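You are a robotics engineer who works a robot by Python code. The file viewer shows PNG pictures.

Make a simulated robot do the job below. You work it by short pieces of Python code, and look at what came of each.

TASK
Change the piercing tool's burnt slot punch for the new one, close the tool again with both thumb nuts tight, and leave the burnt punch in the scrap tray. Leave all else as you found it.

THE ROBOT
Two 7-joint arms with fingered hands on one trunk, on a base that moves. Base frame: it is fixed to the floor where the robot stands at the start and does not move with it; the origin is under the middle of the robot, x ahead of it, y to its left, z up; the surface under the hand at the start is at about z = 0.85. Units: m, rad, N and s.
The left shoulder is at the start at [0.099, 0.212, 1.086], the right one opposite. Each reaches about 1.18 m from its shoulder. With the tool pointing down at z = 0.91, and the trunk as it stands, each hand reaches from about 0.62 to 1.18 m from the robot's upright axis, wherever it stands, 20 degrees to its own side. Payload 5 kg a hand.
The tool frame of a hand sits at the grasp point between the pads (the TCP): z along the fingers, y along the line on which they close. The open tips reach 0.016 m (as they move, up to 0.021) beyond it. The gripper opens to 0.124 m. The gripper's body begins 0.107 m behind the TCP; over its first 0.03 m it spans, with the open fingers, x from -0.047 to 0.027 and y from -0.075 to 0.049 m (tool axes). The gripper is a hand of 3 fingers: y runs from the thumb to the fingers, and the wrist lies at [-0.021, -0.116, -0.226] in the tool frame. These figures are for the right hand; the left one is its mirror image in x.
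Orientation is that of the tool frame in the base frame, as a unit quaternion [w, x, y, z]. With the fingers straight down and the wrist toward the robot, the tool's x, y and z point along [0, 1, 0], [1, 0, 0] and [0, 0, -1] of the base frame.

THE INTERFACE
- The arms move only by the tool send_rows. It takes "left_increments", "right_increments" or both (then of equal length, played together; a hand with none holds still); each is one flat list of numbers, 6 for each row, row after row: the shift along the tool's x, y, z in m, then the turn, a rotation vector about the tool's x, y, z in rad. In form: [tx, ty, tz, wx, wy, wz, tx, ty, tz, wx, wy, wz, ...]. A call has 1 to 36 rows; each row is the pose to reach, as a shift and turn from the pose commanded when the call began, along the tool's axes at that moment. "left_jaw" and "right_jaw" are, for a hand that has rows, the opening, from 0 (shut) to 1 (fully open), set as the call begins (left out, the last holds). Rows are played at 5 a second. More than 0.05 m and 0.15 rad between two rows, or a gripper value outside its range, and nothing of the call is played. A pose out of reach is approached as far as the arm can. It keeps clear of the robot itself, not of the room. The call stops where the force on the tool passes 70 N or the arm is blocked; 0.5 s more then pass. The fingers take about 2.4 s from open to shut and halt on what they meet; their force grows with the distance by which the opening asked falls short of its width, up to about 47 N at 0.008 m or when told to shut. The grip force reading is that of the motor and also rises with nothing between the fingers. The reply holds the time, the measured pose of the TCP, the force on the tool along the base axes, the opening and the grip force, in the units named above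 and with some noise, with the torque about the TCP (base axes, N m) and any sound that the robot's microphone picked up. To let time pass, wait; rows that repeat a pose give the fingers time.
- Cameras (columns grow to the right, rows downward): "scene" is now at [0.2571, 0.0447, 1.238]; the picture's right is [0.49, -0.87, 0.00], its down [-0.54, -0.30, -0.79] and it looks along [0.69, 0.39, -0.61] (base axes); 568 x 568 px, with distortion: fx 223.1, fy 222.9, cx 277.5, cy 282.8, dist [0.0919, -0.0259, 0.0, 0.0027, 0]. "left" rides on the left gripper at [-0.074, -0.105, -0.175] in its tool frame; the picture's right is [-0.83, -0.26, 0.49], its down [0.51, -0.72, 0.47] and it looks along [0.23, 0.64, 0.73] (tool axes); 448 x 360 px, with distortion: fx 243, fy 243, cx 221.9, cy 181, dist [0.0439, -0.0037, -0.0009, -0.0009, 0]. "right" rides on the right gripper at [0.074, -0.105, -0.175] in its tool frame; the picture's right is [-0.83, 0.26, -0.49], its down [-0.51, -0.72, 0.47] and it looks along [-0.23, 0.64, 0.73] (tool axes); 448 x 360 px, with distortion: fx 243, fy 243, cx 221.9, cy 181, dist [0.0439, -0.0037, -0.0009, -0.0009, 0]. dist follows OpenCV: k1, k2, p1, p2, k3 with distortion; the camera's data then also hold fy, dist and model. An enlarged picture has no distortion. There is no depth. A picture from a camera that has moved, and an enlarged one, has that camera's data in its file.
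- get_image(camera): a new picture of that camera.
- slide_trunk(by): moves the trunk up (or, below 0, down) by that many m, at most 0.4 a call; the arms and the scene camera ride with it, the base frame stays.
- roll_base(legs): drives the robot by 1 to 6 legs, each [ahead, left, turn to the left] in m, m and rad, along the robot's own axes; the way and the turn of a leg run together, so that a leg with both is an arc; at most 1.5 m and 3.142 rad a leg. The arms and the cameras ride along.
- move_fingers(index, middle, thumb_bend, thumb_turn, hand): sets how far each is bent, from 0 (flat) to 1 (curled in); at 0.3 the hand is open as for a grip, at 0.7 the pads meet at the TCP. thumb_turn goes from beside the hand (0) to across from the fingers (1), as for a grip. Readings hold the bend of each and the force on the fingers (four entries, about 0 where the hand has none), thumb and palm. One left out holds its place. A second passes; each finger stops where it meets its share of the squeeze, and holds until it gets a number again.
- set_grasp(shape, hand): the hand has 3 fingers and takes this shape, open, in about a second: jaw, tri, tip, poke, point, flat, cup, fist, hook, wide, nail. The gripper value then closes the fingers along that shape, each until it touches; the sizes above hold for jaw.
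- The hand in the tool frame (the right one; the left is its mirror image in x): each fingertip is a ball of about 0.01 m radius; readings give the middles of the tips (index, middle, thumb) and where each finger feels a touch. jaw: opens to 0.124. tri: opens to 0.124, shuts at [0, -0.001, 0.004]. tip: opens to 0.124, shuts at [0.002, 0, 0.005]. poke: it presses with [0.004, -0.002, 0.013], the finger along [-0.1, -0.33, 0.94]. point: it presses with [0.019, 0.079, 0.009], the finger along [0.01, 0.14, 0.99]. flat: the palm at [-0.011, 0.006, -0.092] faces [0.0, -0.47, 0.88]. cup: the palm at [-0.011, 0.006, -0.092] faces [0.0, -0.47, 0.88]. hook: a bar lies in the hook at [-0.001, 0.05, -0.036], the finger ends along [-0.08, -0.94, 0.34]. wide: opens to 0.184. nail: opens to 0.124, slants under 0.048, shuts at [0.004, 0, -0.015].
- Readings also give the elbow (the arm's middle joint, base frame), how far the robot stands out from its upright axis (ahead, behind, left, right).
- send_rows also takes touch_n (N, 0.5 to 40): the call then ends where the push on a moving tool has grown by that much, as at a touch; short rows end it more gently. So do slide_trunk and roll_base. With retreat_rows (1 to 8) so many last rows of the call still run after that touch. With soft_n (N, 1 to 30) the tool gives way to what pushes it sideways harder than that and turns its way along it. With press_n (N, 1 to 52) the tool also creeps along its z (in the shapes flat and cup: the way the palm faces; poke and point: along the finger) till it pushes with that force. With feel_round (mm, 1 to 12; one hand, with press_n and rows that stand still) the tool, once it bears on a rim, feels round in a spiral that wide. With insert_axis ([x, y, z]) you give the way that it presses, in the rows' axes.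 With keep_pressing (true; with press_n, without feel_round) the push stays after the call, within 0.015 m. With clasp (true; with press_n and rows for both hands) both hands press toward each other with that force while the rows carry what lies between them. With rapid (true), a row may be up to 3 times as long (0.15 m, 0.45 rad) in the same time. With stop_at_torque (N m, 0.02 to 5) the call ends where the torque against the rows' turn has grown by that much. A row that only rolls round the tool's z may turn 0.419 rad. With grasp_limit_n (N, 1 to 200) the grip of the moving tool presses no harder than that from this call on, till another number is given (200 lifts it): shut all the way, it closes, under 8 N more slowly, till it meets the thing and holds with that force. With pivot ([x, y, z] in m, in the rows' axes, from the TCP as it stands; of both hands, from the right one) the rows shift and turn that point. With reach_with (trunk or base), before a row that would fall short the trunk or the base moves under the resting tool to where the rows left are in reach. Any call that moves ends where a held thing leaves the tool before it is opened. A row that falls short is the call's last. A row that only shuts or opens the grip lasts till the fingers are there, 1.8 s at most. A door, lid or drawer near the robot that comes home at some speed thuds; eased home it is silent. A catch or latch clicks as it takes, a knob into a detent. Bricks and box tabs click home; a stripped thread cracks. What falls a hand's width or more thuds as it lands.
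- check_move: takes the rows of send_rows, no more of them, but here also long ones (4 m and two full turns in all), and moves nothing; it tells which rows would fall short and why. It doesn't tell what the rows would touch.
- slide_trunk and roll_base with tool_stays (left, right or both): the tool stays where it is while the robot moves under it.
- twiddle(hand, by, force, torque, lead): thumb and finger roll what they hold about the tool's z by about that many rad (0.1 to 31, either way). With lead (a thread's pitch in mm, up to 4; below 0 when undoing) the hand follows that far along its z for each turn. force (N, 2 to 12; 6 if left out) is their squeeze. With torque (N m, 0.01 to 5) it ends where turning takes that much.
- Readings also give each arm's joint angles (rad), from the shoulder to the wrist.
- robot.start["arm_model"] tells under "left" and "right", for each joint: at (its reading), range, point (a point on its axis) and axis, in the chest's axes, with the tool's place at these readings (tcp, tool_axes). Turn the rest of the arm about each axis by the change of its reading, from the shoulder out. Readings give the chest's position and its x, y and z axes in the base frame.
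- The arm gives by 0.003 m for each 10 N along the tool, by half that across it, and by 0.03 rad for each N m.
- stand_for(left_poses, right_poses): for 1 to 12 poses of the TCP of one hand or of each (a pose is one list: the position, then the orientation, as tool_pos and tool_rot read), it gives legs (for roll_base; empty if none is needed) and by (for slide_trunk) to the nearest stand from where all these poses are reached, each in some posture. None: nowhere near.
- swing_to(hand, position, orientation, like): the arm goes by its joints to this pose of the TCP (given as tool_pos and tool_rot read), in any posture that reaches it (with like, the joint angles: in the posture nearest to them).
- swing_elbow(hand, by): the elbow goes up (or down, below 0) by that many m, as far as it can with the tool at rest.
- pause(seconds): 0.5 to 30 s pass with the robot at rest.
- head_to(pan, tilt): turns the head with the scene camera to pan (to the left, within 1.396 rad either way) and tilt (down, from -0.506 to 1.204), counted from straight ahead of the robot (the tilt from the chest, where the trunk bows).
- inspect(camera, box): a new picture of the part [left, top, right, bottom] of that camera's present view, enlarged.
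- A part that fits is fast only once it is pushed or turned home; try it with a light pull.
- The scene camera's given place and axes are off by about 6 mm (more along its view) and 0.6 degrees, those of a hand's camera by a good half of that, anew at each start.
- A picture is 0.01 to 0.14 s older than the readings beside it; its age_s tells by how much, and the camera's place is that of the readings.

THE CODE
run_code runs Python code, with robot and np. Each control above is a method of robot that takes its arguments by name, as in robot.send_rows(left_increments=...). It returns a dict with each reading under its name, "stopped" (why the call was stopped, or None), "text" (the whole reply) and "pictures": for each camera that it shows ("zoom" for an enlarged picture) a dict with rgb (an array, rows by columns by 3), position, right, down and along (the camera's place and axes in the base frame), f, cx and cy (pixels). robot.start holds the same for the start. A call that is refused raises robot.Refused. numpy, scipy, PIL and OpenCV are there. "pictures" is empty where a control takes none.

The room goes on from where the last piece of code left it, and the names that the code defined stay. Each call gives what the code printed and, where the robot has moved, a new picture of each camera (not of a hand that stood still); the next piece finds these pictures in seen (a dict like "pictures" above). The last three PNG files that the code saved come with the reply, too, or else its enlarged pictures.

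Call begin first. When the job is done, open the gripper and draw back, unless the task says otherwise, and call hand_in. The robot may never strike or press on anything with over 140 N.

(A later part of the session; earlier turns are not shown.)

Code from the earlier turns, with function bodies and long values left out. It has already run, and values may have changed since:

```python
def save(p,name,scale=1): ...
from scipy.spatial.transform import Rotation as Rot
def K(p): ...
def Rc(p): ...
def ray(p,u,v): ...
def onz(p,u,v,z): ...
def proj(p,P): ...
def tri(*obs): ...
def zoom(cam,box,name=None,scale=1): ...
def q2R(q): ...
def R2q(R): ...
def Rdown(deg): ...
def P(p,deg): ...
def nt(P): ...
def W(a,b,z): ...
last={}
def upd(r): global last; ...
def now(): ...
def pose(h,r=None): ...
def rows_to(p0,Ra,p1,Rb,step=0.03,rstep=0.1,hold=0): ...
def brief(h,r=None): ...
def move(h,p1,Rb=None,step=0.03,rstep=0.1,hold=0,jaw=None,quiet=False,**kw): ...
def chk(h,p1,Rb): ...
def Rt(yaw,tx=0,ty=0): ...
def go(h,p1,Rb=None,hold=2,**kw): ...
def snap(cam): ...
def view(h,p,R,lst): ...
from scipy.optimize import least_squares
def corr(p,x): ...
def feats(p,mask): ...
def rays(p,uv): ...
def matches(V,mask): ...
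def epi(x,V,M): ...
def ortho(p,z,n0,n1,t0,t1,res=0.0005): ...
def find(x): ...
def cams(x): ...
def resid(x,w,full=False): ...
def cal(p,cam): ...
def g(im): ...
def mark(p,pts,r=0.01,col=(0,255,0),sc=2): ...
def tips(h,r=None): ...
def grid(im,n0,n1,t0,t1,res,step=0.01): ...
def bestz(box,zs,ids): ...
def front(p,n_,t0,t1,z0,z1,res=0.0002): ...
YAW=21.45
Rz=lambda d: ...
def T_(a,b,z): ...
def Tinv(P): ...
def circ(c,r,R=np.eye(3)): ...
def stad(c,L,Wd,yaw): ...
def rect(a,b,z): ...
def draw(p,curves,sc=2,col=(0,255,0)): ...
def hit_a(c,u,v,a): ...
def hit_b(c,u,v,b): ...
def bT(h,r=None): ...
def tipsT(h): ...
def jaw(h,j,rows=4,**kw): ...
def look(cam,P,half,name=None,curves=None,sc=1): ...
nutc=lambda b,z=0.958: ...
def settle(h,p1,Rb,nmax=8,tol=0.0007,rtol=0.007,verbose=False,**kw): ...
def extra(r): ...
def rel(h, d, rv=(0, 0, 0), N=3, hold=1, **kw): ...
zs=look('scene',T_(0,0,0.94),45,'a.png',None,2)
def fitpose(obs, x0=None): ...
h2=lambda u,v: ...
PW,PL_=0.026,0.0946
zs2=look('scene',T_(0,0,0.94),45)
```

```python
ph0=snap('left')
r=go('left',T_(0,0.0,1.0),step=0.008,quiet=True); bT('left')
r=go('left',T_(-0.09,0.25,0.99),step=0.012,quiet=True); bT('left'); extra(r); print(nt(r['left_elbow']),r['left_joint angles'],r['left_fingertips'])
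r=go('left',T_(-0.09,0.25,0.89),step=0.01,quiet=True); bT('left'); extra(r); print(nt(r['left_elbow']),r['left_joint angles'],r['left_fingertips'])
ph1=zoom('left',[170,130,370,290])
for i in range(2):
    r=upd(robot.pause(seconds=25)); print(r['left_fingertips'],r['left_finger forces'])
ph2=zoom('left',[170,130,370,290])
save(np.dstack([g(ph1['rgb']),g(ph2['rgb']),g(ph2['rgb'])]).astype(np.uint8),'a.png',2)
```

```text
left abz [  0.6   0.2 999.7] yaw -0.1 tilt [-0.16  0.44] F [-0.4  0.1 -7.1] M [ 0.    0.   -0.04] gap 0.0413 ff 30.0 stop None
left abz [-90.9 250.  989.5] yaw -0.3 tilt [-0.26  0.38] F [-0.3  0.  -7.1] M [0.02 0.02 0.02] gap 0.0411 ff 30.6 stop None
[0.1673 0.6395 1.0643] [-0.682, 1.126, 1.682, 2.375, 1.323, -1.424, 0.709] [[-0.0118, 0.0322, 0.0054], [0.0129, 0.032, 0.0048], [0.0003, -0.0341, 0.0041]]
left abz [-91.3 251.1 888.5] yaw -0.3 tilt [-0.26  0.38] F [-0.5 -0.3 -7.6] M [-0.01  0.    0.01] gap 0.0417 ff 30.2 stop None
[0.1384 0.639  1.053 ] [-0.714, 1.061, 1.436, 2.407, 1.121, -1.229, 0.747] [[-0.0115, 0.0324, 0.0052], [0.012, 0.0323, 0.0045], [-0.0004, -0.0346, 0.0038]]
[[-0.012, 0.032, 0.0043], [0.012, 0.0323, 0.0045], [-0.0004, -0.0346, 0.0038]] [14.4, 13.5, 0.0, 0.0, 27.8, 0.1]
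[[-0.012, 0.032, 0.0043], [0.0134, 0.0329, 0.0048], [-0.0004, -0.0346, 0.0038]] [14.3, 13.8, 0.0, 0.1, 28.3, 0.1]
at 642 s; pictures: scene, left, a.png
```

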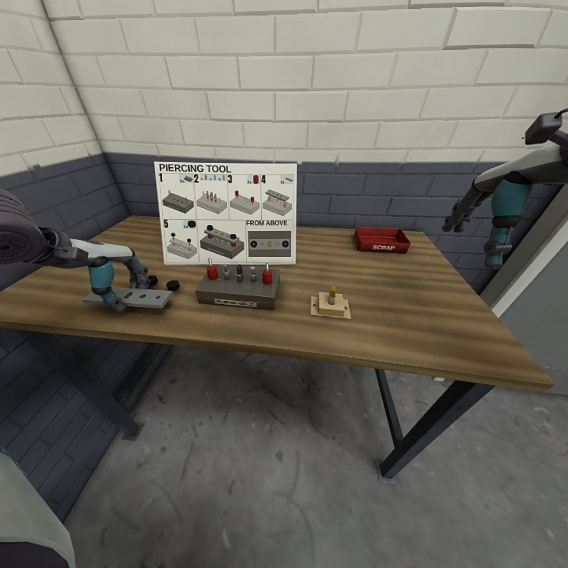

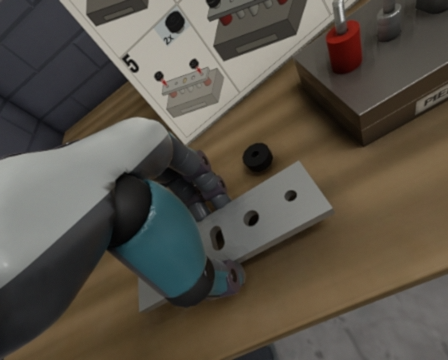

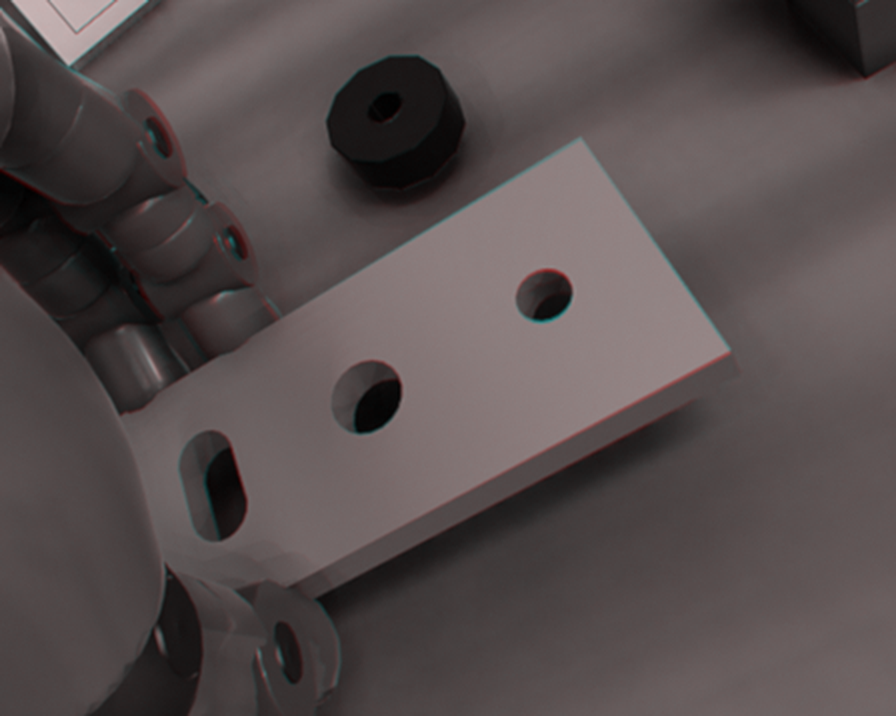

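```python
now()
cur=[stad(T_(0,0,0.936),0.022,0.010,YAW),stad(T_(0,0,0.917),0.028,0.016,YAW),stad(T_(0,0,0.8955),0.028,0.016,YAW),circ(T_(0,0.036,0.936),0.004),circ(T_(0,-0.036,0.936),0.006),circ(T_(0,0.036,0.917),0.008),circ(T_(0,-0.036,0.917),0.008)]
zs0=look('scene',T_(0,0,0.92),25,'a.png',cur,2)
zh=look('scene',W(0.69,-0.12,0.89),22,'b.png',None,2)
def chk(h,p1,Rb):
    p0,Ra=pose(h); print(robot.check_move(**{h+'_increments':rows_to(p0,Ra,p1,Rb,0.04,0.12)})['text'])
for yaw in (90,-90,0):
    for z in (1.0,0.935):
        print('--',yaw,z); chk('right',T_(0,0,z),Rdown(YAW+yaw))
print('holder'); chk('right',W(0.69,-0.12,0.92),Rdown(YAW+90))
```

```text
-- 90 1.0
every row is in reach
right fingertips at the last pose, as now bent (base frame): [[0.582, 0.423, 0.996], [0.605, 0.433, 0.995], [0.643, 0.293, 0.998]]
-- 90 0.935
every row is in reach
right fingertips at the last pose, as now bent (base frame): [[0.582, 0.423, 0.931], [0.605, 0.433, 0.93], [0.643, 0.293, 0.933]]
-- -90 1.0
right hand would fall short: row 14 (row 14: joint 2, 6 at its end (1 is at the shoulder); short by 0.011 m and 0.035 rad; no clear posture reaches the last pose from here; it does with the base 0.071 m ahead and 0.071 to the left; it does with the tool turned by [0.244, 0.087, 0.0] rad about the base axes; with reach_with the robot looks for a place from which the rows are in reach)
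right fingertips at the last pose, as now bent (base frame): [[0.651, 0.297, 0.996], [0.628, 0.287, 0.995], [0.59, 0.427, 0.998]]
-- -90 0.935
right hand would fall short: row 14 (row 14: joint 2, 6 at its end (1 is at the shoulder); short by 0.01 m and 0.035 rad; no clear posture reaches the last pose from here; it does with the base 0.071 m ahead and 0.071 to the left; it does with the tool turned by [0.244, 0.087, 0.0] rad about the base axes; with reach_with the robot looks for a place from which the rows are in reach)
right fingertips at the last pose, as now bent (base frame): [[0.651, 0.297, 0.931], [0.628, 0.287, 0.93], [0.59, 0.427, 0.933]]
-- 0 1.0
every row is in reach
right fingertips at the last pose, as now bent (base frame): [[0.679, 0.394, 0.996], [0.689, 0.371, 0.995], [0.549, 0.334, 0.998]]
-- 0 0.935
every row is in reach
right fingertips at the last pose, as now bent (base frame): [[0.679, 0.394, 0.931], [0.689, 0.371, 0.93], [0.549, 0.333, 0.933]]
holder
every row is in reach
right fingertips at the last pose, as now bent (base frame): [[0.654, 0.197, 0.916], [0.677, 0.207, 0.915], [0.715, 0.067, 0.919]]
at 643 s; pictures: scene, a.png, b.png
```

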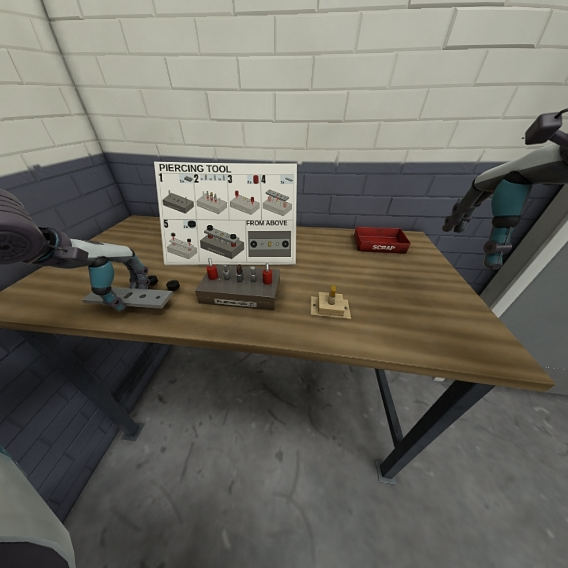

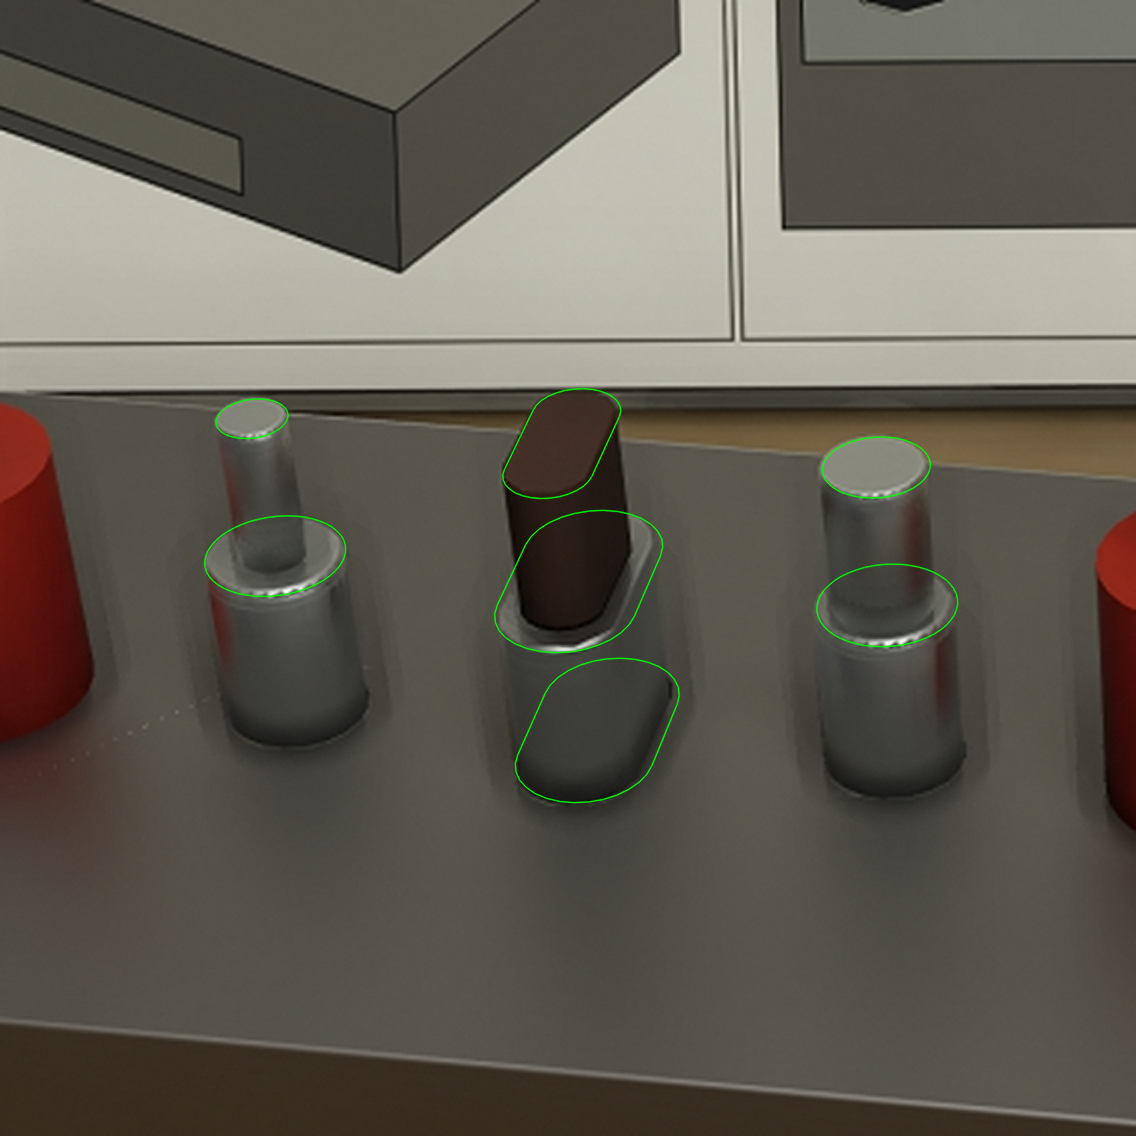

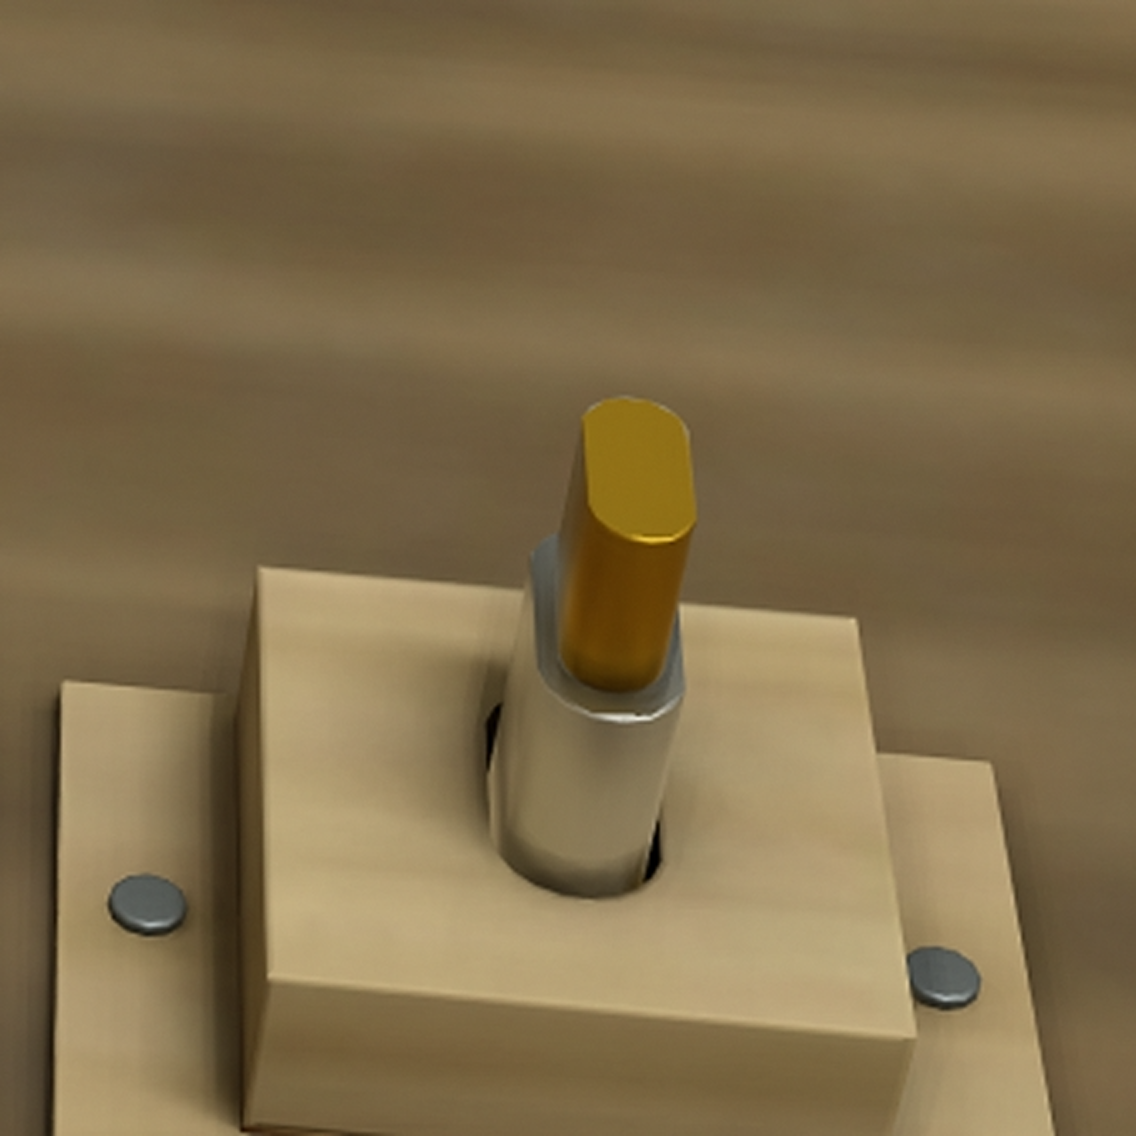

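```python
upd(robot.set_grasp(shape='tip',hand='right')); jaw('right',0.13,8)
r=go('right',W(0.69,-0.14,1.0),Rdown(YAW+90),step=0.025,quiet=True); bT('right'); extra(r); print(nt(r['right_elbow']),r['right_joint angles'])
now(); zhr=look('right',W(0.69,-0.12,0.91),50,'c.png',None,2)
r=go('right',T_(0,0,1.0),Rdown(YAW+90),step=0.025,quiet=True); bT('right'); extra(r); print(nt(r['right_elbow']),r['right_joint angles'])
settle('right',T_(0,0,0.96),Rdown(YAW+90),step=0.01,touch_n=3); print(tipsT('right'),last['right_fingertips'])
zs=look('scene',T_(0,0,0.94),25); save(mark(zs,tips('right')),'a.png'); zr=look('right',T_(0,0,0.936),70,'b.png',cur,2); bT('left')
```

```text
right abz [  -7.8 -474.1 1040.2] yaw -0.3 tilt [0. 0.] F [ 0.1 -0.   0. ] M [ 0.01 -0.01 -0.02] gap 0.0154 ff 0.0 stop None
   tips [[10.6, -471.0, 1035.8], [-12.2, -486.4, 1097.1], [-27.0, -474.9, 1036.9]] [0.0, 0.1, 0.0, 0.0, 0.1, 0.0]
right abz [ -16.  -258.5 1000.6] yaw 90.0 tilt [-0.02 -0.11] F [-0.   0.3  0. ] M [-0.03  0.01  0.04] gap 0.0154 ff 0.1 stop None
[ 0.3896 -0.5231  1.0796] [2.089, 0.363, -1.189, 1.548, 1.915, -1.445, -0.742]
right abz [   0.2    0.4 1002.3] yaw 89.9 tilt [0.16 0.2 ] F [ 0.4  0.2 -0. ] M [-0.01 -0.03 -0.02] gap 0.0154 ff 0.1 stop None
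[ 0.4787 -0.3498  1.1216] [2.197, -0.042, -1.321, 1.368, 1.861, -1.255, -0.548]
[6] right abz [ -0.3   0.  960.6] yaw 90.1 tilt [ 0.07 -0.25] F [ 0.4 -0.  -0.2] M [-0.01  0.    0.01] gap 0.0154 ff 0.1 stop None
[[-3.5, 18.3, 956.1], [12.0, -4.1, 1017.5], [0.7, -19.2, 957.4]] [[0.0032, 0.0183, 0.0044], [-0.0123, -0.0044, -0.0569], [-0.0009, -0.0192, 0.0033]]
left abz [-90.  250.4 890.4] yaw -0.3 tilt [-0.26  0.38] F [ 0.  -0.3 -6.8] M [-0.03  0.01 -0.03] gap 0.042 ff 29.6 stop None
at 666 s; pictures: scene, right, c.png, a.png, b.png
```

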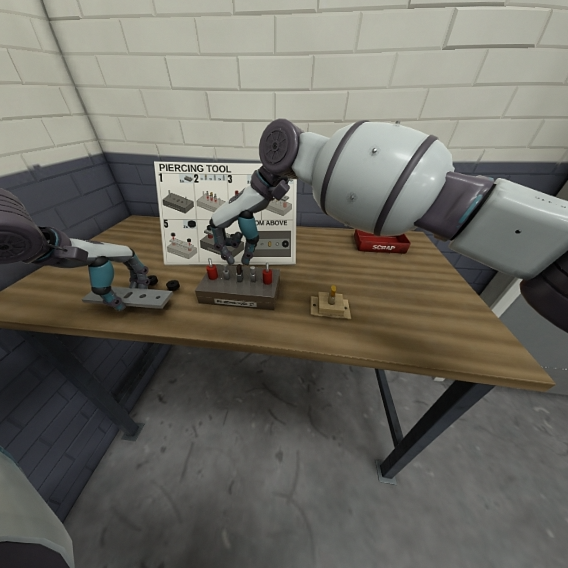

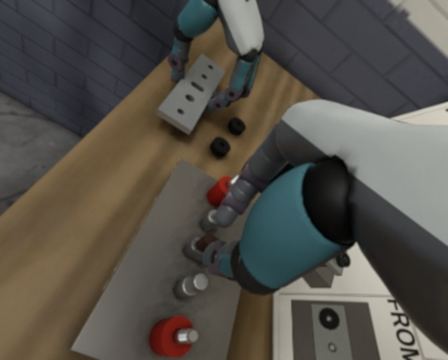

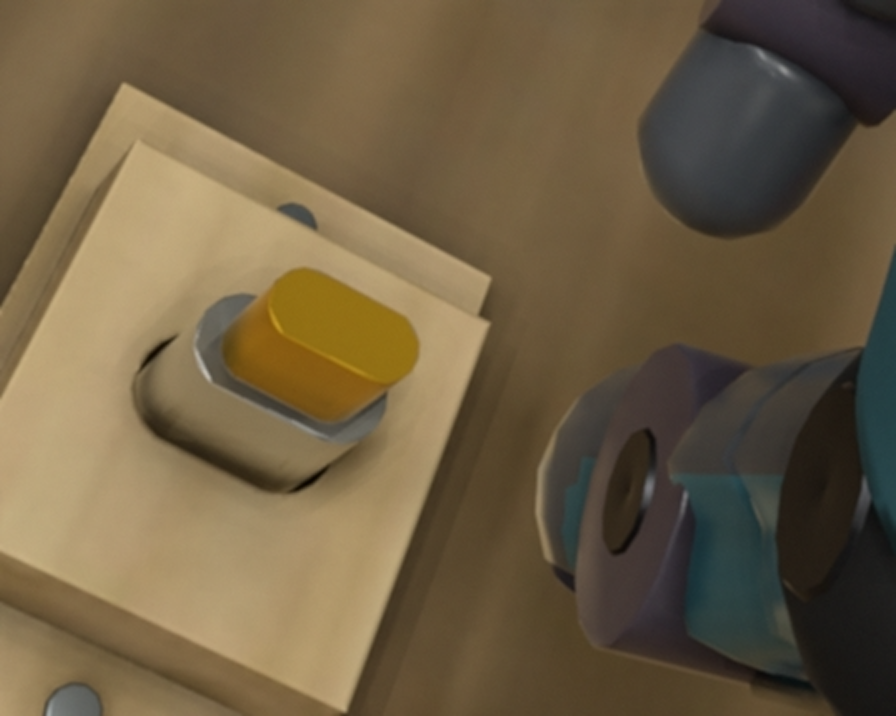

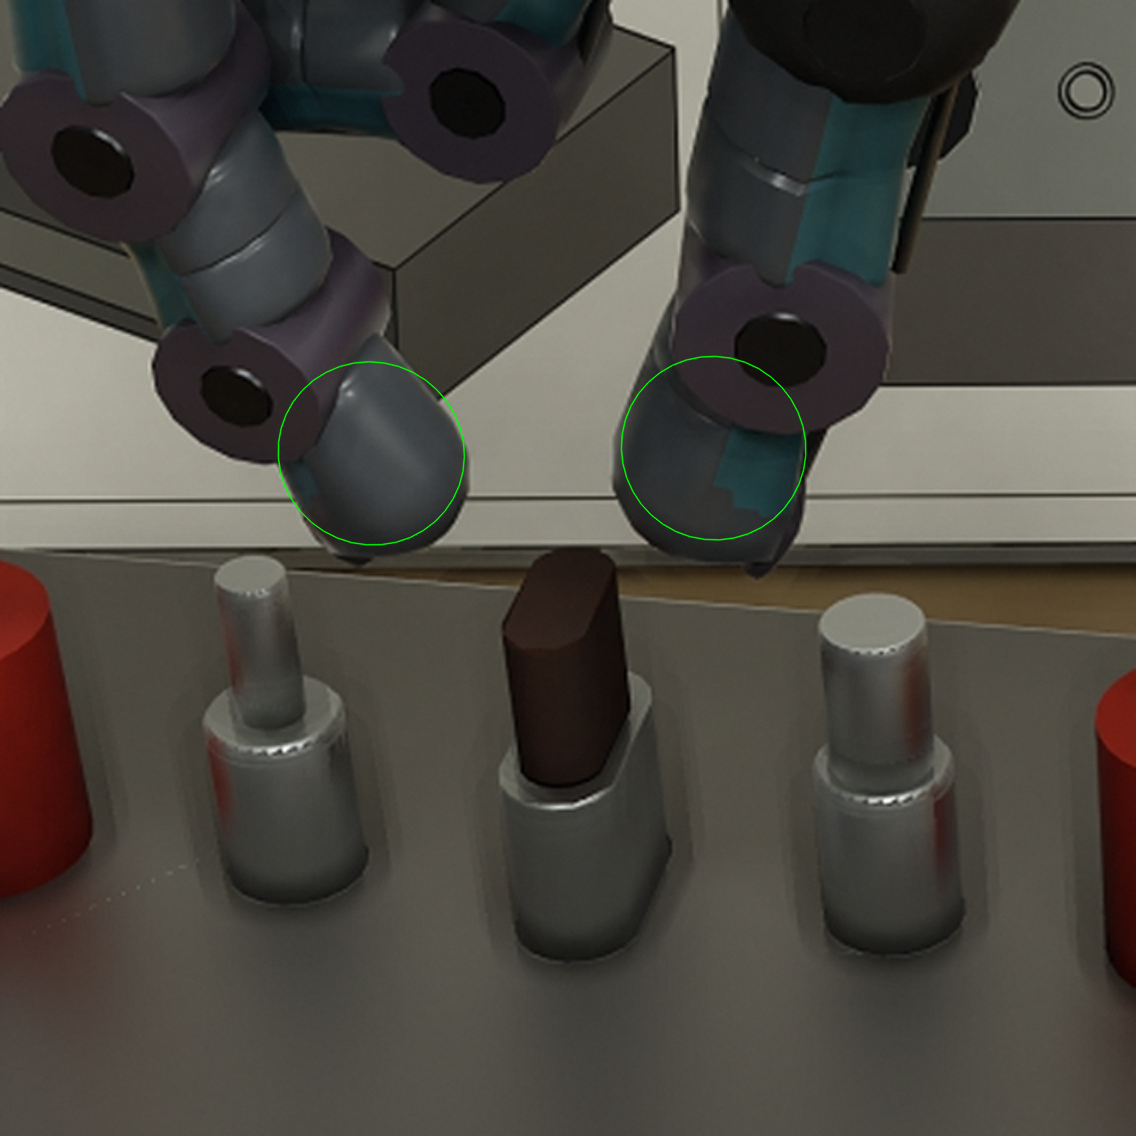

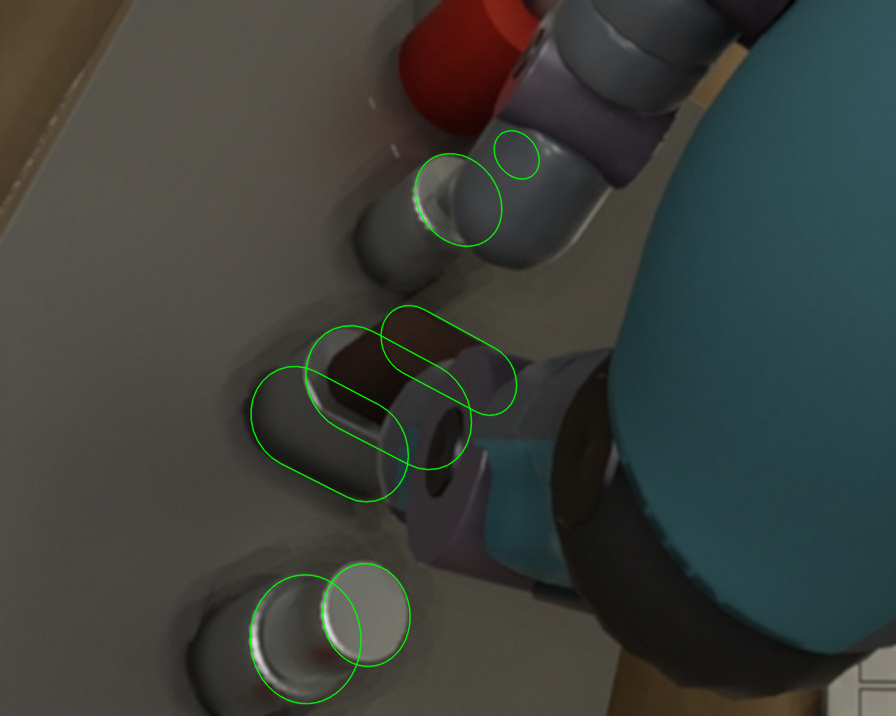

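```python
for j in (0.09,0.05,0.02,0.11):
    jaw('right',j,5); print(last['right_fingertips'])
    if j==0.05: zs=look('scene',T_(0,0,0.95),20); save(mark(zs,tips('right')),'a.png'); zr=look('right',pose('right')[0],50); save(mark(zr,tips('right')),'b.png')
```

```text
right abz [ -0.2  -0.  960.6] yaw 90.1 tilt [ 0.07 -0.25] F [-0.1 -0.1  0.1] M [ 0.   -0.02 -0.01] gap 0.0143 ff 0.0 stop None
   tips [[-2.1, 15.7, 955.7], [12.1, -4.1, 1017.5], [-0.2, -16.2, 957.6]] [0.0, 0.0, 0.0, 0.0, 0.0, 0.0]
[[0.0019, 0.0157, 0.0048], [-0.0123, -0.0044, -0.0569], [0.0001, -0.0162, 0.0031]]
right abz [ -0.2  -0.  960.6] yaw 90.1 tilt [ 0.07 -0.25] F [ 0.2 -0.1  0.1] M [ 0.04  0.02 -0.05] gap 0.003 ff 0.0 stop None
   tips [[-3.3, 13.3, 954.5], [12.1, -4.1, 1017.5], [-0.6, -13.8, 957.2]] [0.0, 0.1, 0.0, 0.0, 0.0, 0.1]
[[0.0031, 0.0133, 0.006], [-0.0123, -0.0044, -0.0569], [0.0005, -0.0138, 0.0035]]
right abz [ -0.2  -0.  960.6] yaw 90.1 tilt [ 0.07 -0.25] F [ 0.2 -0.  -0.1] M [-0.01 -0.03  0.  ] gap 0.0008 ff 0.1 stop None
   tips [[-3.8, 11.5, 954.6], [12.1, -4.1, 1017.5], [0.3, -12.1, 956.5]] [0.0, 0.0, 0.1, 0.0, 0.1, 0.0]
[[0.0036, 0.0115, 0.0059], [-0.0123, -0.0044, -0.0569], [-0.0004, -0.0121, 0.0042]]
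right abz [ -0.2  -0.  960.6] yaw 90.1 tilt [ 0.07 -0.25] F [-0.  -0.2  0. ] M [-0.02  0.02 -0.01] gap 0.01 ff 0.1 stop None
   tips [[-1.7, 15.5, 954.2], [12.1, -4.1, 1017.5], [-0.3, -17.5, 957.6]] [0.0, 0.1, 0.0, 0.0, 0.0, 0.0]
[[0.0015, 0.0155, 0.0063], [-0.0123, -0.0044, -0.0569], [0.0002, -0.0175, 0.0031]]
at 673 s; pictures: scene, right, a.png, b.png
```

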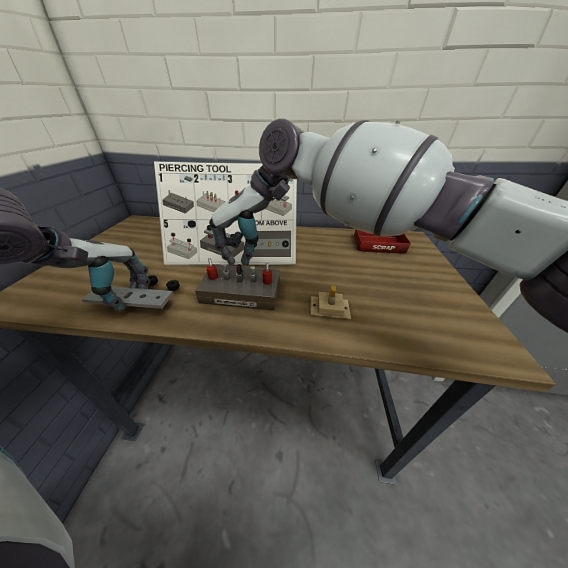

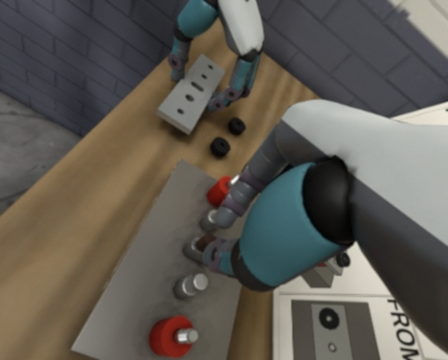

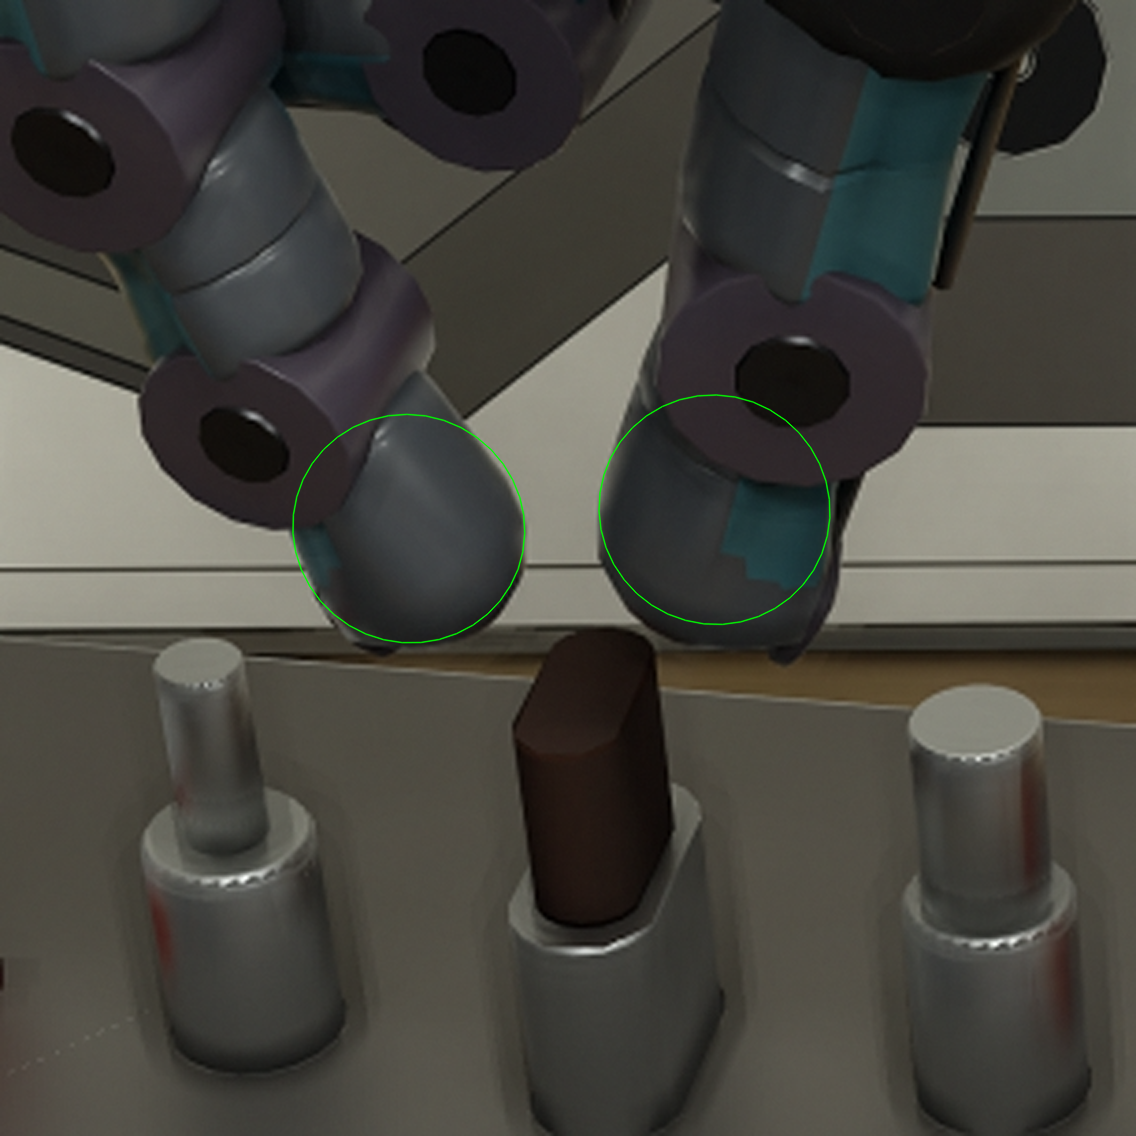

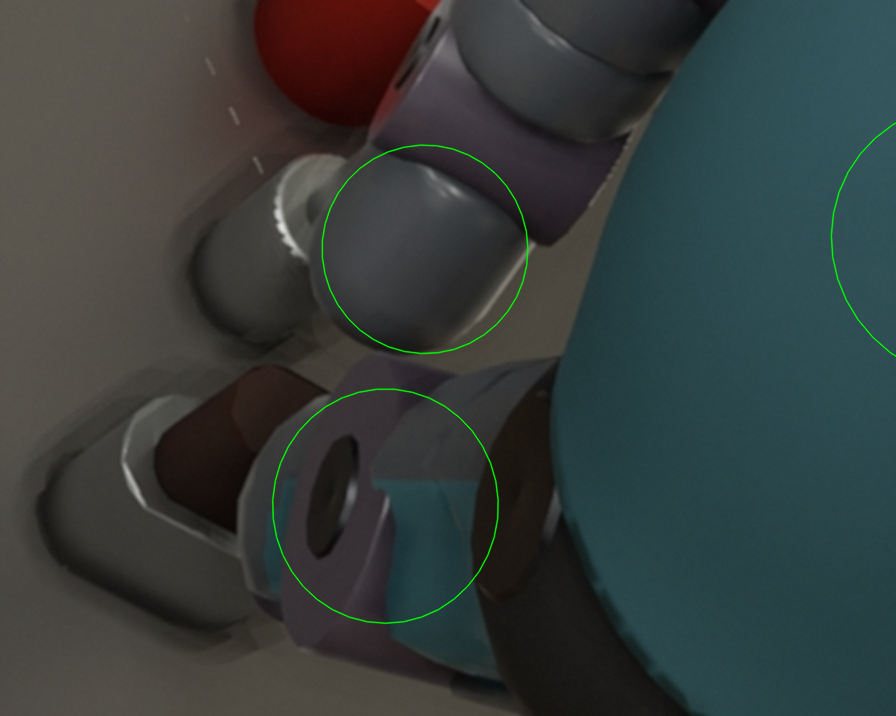

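```python
Rp=Rdown(YAW+84); mid=np.array([0.0015,-0.0005,0.0045])
jaw('right',0.12,4)
settle('right',T_(0,0,0.95)-Rp@mid,Rp,step=0.01,touch_n=3); print(tipsT('right'))
settle('right',T_(0,0,0.930)-Rp@mid,Rp,step=0.003,touch_n=3,nmax=5); print(tipsT('right'),last['right_finger forces'])
zs=look('scene',T_(0,0,0.925),22,'a.png',None,2); zr=look('right',T_(0,0,0.925),60,'b.png',None,2)
```

```text
right abz [ -0.2  -0.  960.6] yaw 90.1 tilt [ 0.07 -0.25] F [-0.  -0.2  0. ] M [0.01 0.01 0.  ] gap 0.0113 ff 0.0 stop None
   tips [[-2.7, 17.7, 954.0], [12.1, -4.1, 1017.5], [-0.3, -17.5, 957.6]] [0.1, 0.0, 0.0, 0.0, 0.0, 0.1]
[2] right abz [  2.    0.7 954.8] yaw 83.8 tilt [-0.08  0.14] F [0.2 0.1 0. ] M [-0.01  0.03 -0.04] gap 0.0113 ff 0.0 stop None
[[1.5, 18.6, 948.3], [13.9, -5.1, 1011.7], [-0.0, -16.6, 951.7]]
[1] right abz [  1.4   0.8 934. ] yaw 83.8 tilt [-0.08  0.14] F [-0.5  2.1  0.1] M [-0.02 -0.01 -0.01] gap 0.014 ff 0.1 stop None
[[0.8, 18.6, 927.5], [13.3, -5.1, 990.9], [-0.5, -16.3, 931.2]] [0.0, 0.0, 0.0, 0.1, 2.3, 0.0]
at 680 s; pictures: scene, right, a.png, b.png
```

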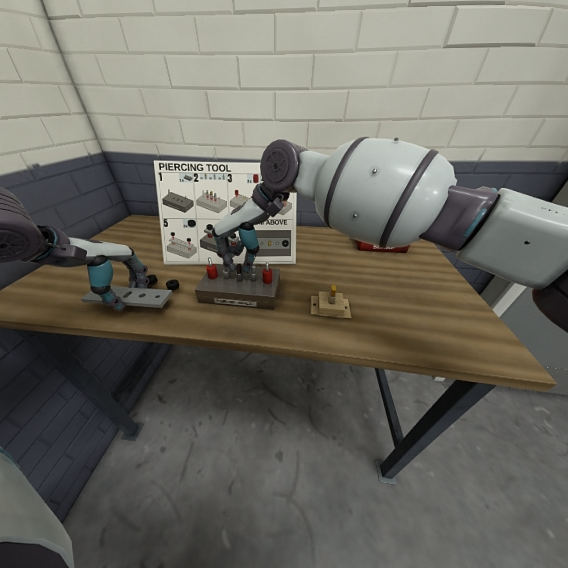

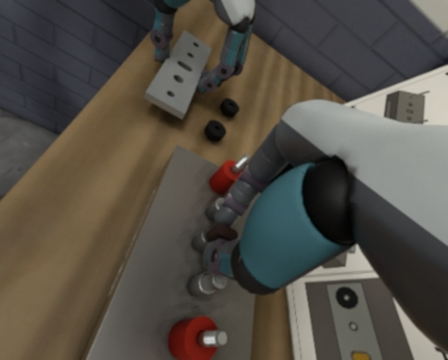

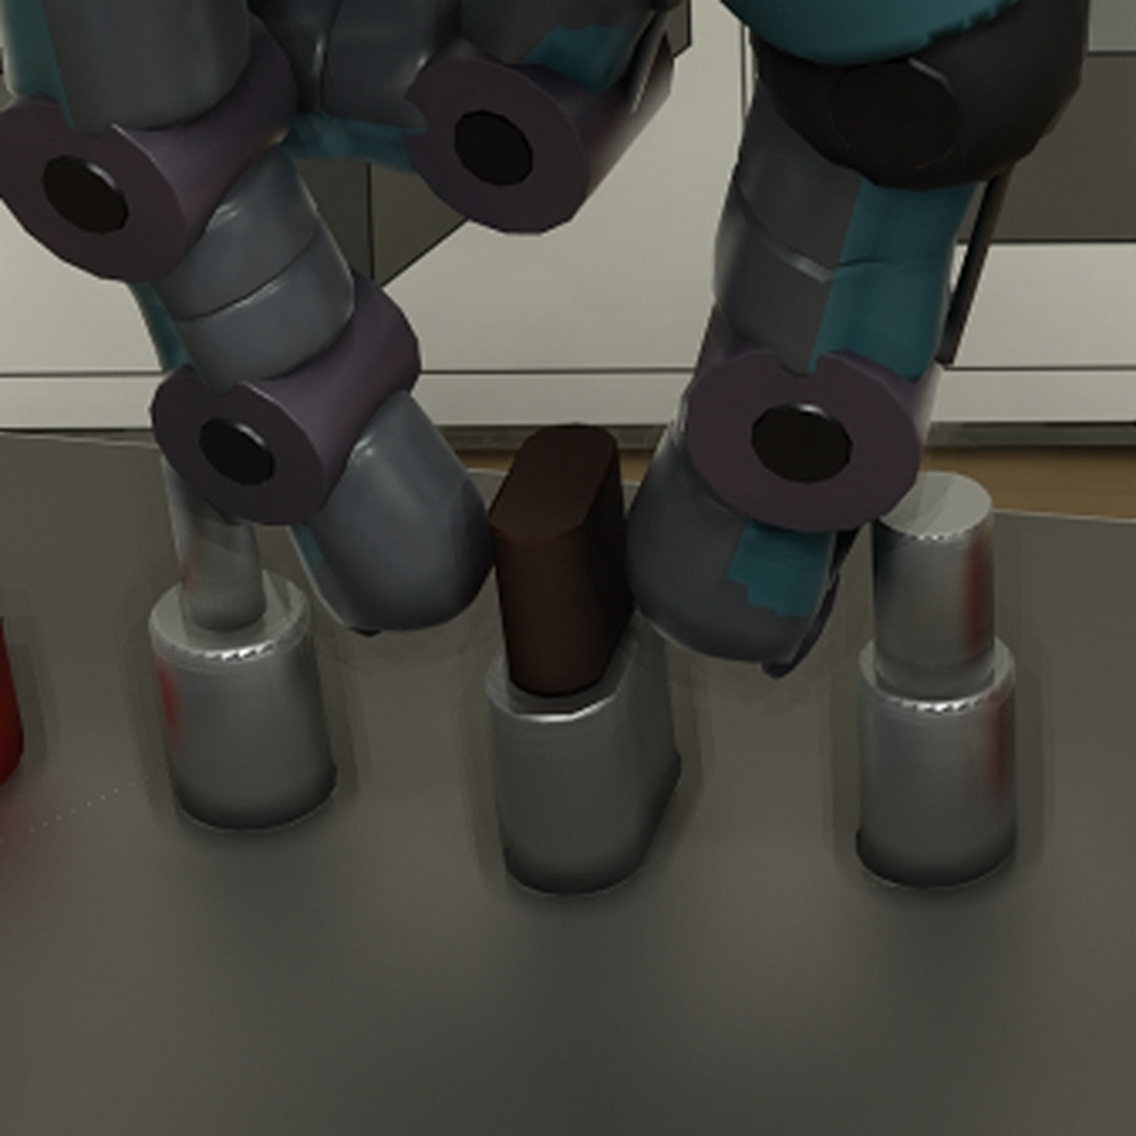

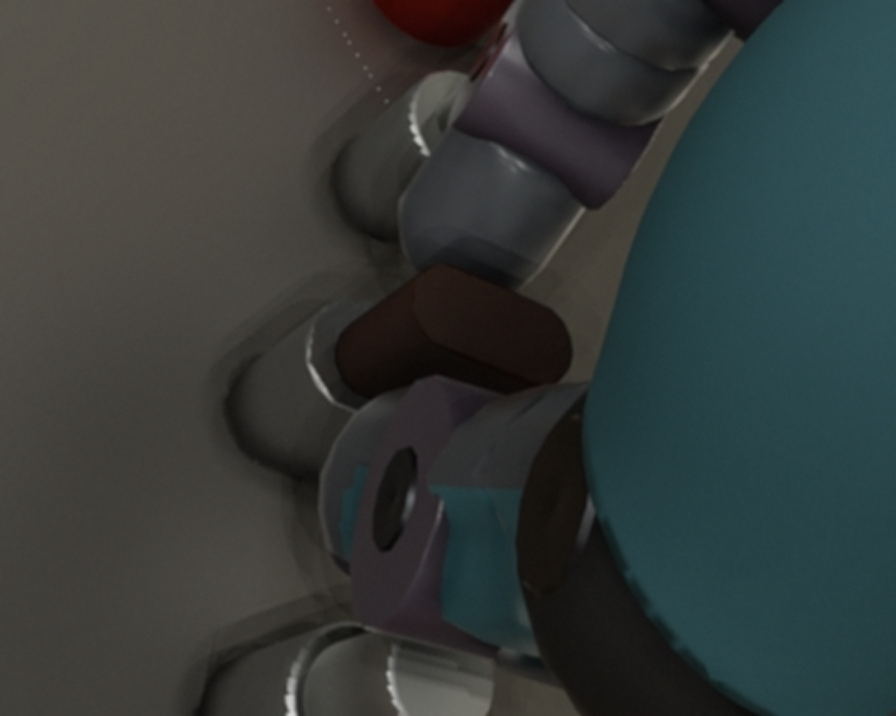

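```python
jaw('right',0.0,8,grasp_limit_n=14); now(); bT('right'); print(last['right_fingertips'],last.get('right_touch'))
gripO=pose('right')
zs=look('scene',T_(0,0,0.925),22,'c.png',None,1)
for i in range(3):
    r=rel('right',[0,0,0.004],N=4,hold=2,touch_n=8)
    if r['stopped']: break
print(last['right_fingertips'],last['right_finger forces'])
zs=look('scene',T_(0,0,0.925),22,'a.png',None,2); zr=look('right',T_(0,0,0.93),60,'b.png',None,2)
```

```text
right abz [  1.2  -1.  933.6] yaw 83.7 tilt [-0.06  0.25] F [0.2 1.2 0.3] M [ 0.03 -0.01 -0.01] gap 0.004 ff 14.1 stop None
   tips [[-0.3, 10.1, 928.4], [14.7, -5.4, 1004.5], [-0.4, -14.8, 930.9]] [13.4, 0.1, 0.0, 0.0, 11.8, 0.0]
right abz [  1.2  -0.9 933.6] yaw 83.7 tilt [-0.06  0.25] F [ 0.3  1.5 -0.1] M [ 0.04  0.02 -0.02] gap 0.0044 ff 13.8 stop None
[[0.0027, 0.0108, 0.0052], [-0.0138, -0.0026, -0.0709], [0.0, -0.0139, 0.0026]] [[0.0026, 0.0041, 0.0062], None, [0.0016, -0.006, 0.0031]]
right abz [  1.6  -0.6 937.4] yaw 83.7 tilt [0.05 0.22] F [ 0.7  1.3 -1.8] M [ 0.04 -0.01 -0.05] gap 0.0044 ff 14.5 stop None
right abz [  1.2  -0.  942. ] yaw 83.7 tilt [-0.06  0.25] F [ 0.2  1.  -1.7] M [ 0.05 -0.01 -0.02] gap 0.0044 ff 14.0 stop None
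right abz [  1.3  -0.9 946.7] yaw 83.8 tilt [0.05 0.22] F [-0.1  0.7 -1. ] M [ 0.04 -0.05 -0.03] gap 0.0044 ff 13.9 stop None
[[0.0031, 0.0093, 0.0058], [-0.0138, -0.0026, -0.0709], [0.001, -0.0142, 0.0029]] [13.0, 0.1, 0.1, 0.1, 12.1, 0.0]
at 688 s; pictures: scene, right, c.png, a.png, b.png
```

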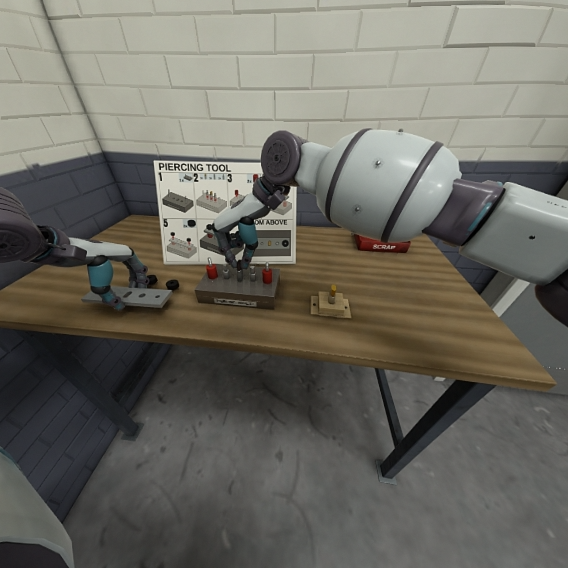

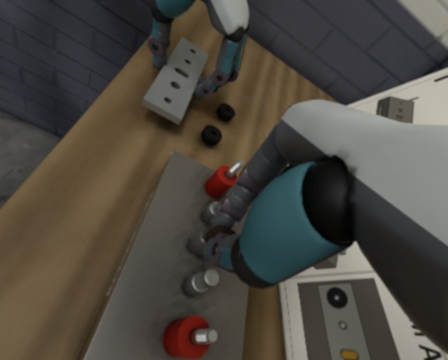

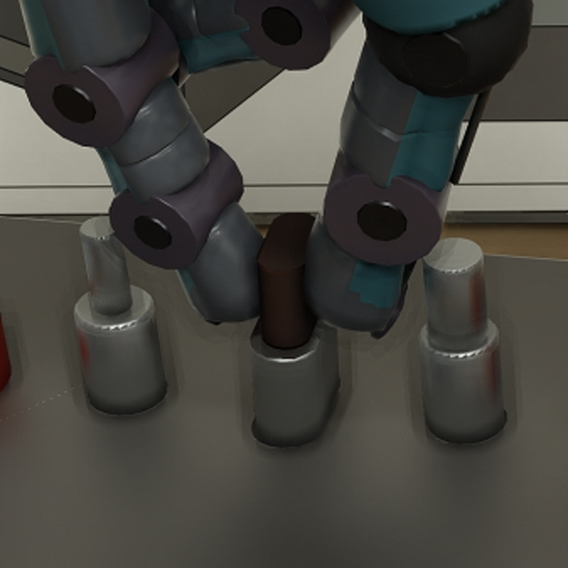

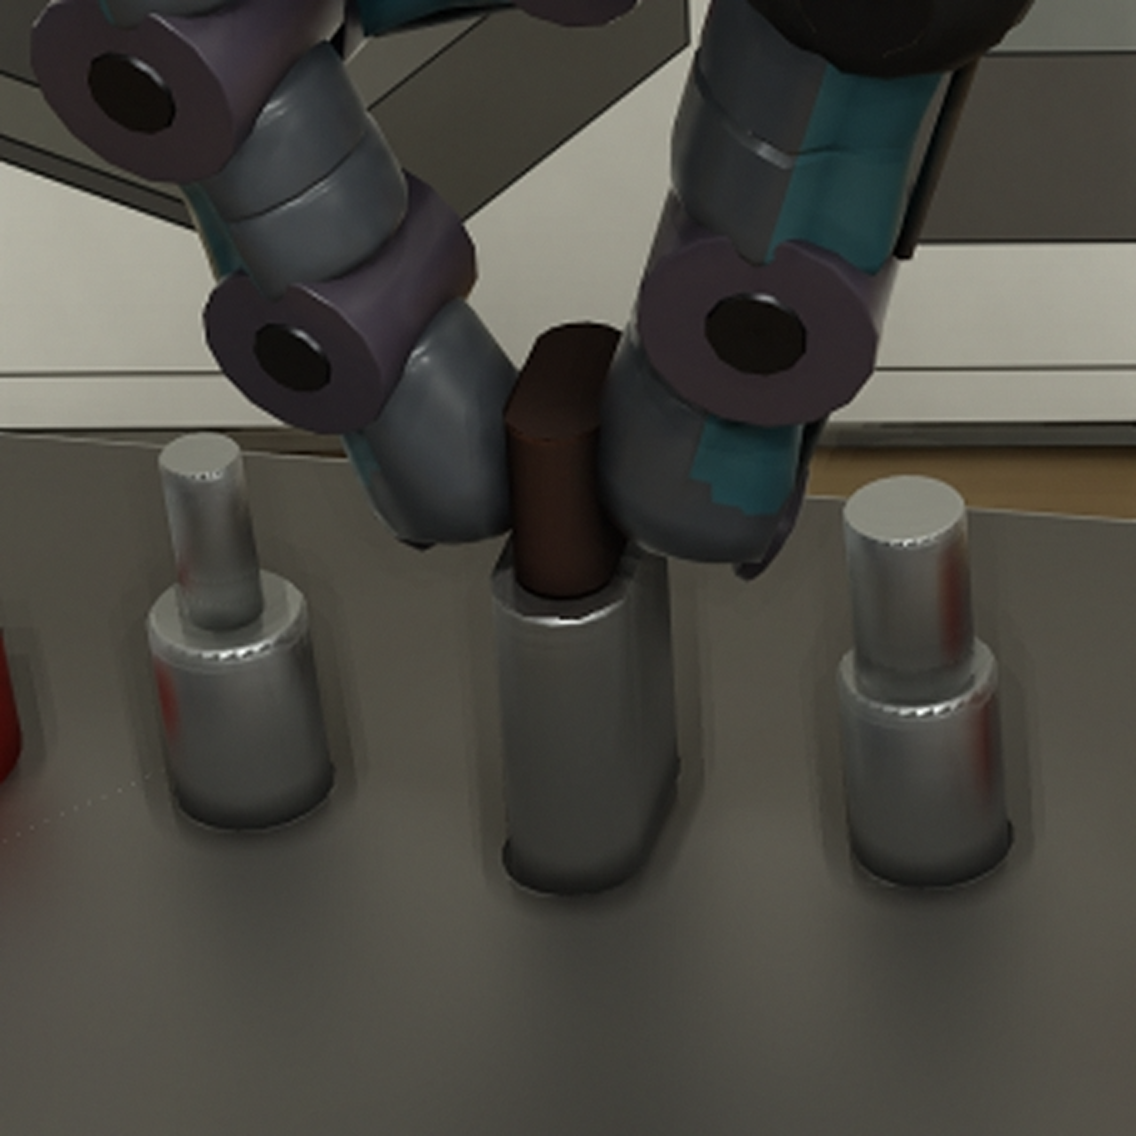

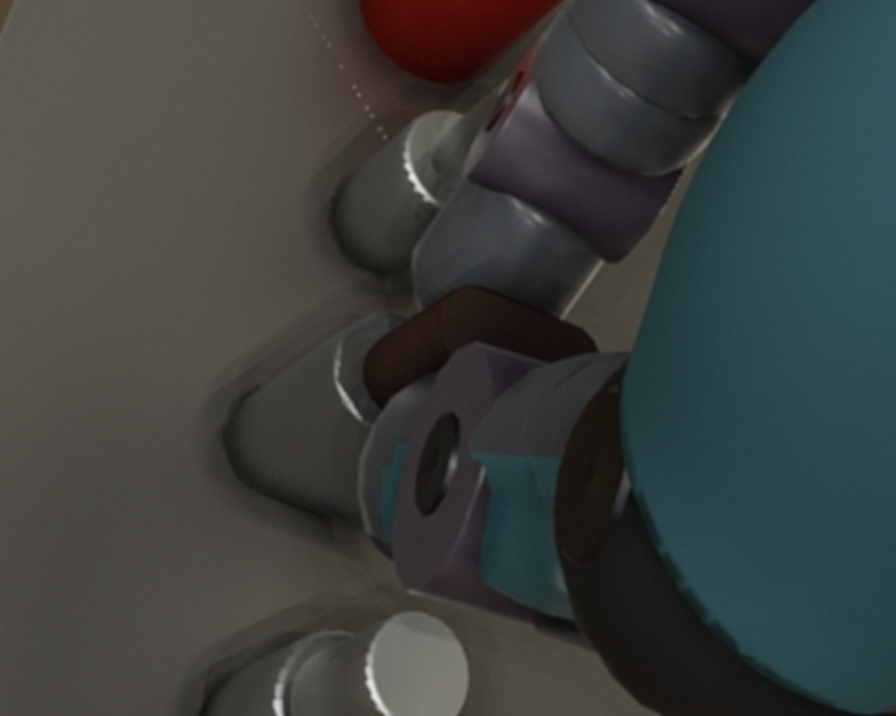

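```python
for i in range(4):
    r=rel('right',[0,0,0.005 if i<3 else 0.01],N=4,hold=2,touch_n=8)
    if r['stopped']: break
print(last['right_fingertips'],last['right_finger forces'])
zs=look('scene',T_(0,0,0.93),25,'a.png',None,2); zr=look('right',T_(0,0,0.93),60,'b.png',None,2)
```

```text
right abz [  1.4  -1.8 950.3] yaw 83.8 tilt [-0.06  0.25] F [ 0.3  0.2 -1.2] M [ 0.04 -0.01  0.  ] gap 0.0044 ff 13.8 stop None
right abz [  0.5  -0.7 954.7] yaw 83.8 tilt [-0.08  0.14] F [-0.   0.  -1.4] M [-0.   -0.03 -0.01] gap 0.0044 ff 14.2 stop None
right abz [ -0.3  -2.2 960.3] yaw 83.8 tilt [-0.08  0.14] F [-0.2  0.3 -1.5] M [ 0.02  0.01 -0.01] gap 0.0044 ff 13.5 stop None
right abz [ -0.4  -0.8 969. ] yaw 83.8 tilt [-0.08  0.14] F [-0.2 -0.3 -1.9] M [0.04 0.   0.  ] gap 0.0044 ff 13.8 stop None
[[0.0031, 0.0093, 0.0058], [-0.0138, -0.0026, -0.0709], [0.001, -0.0142, 0.0029]] [12.5, 0.0, 0.0, 0.0, 12.4, 0.1]
at 694 s; pictures: scene, right, a.png, b.png
```

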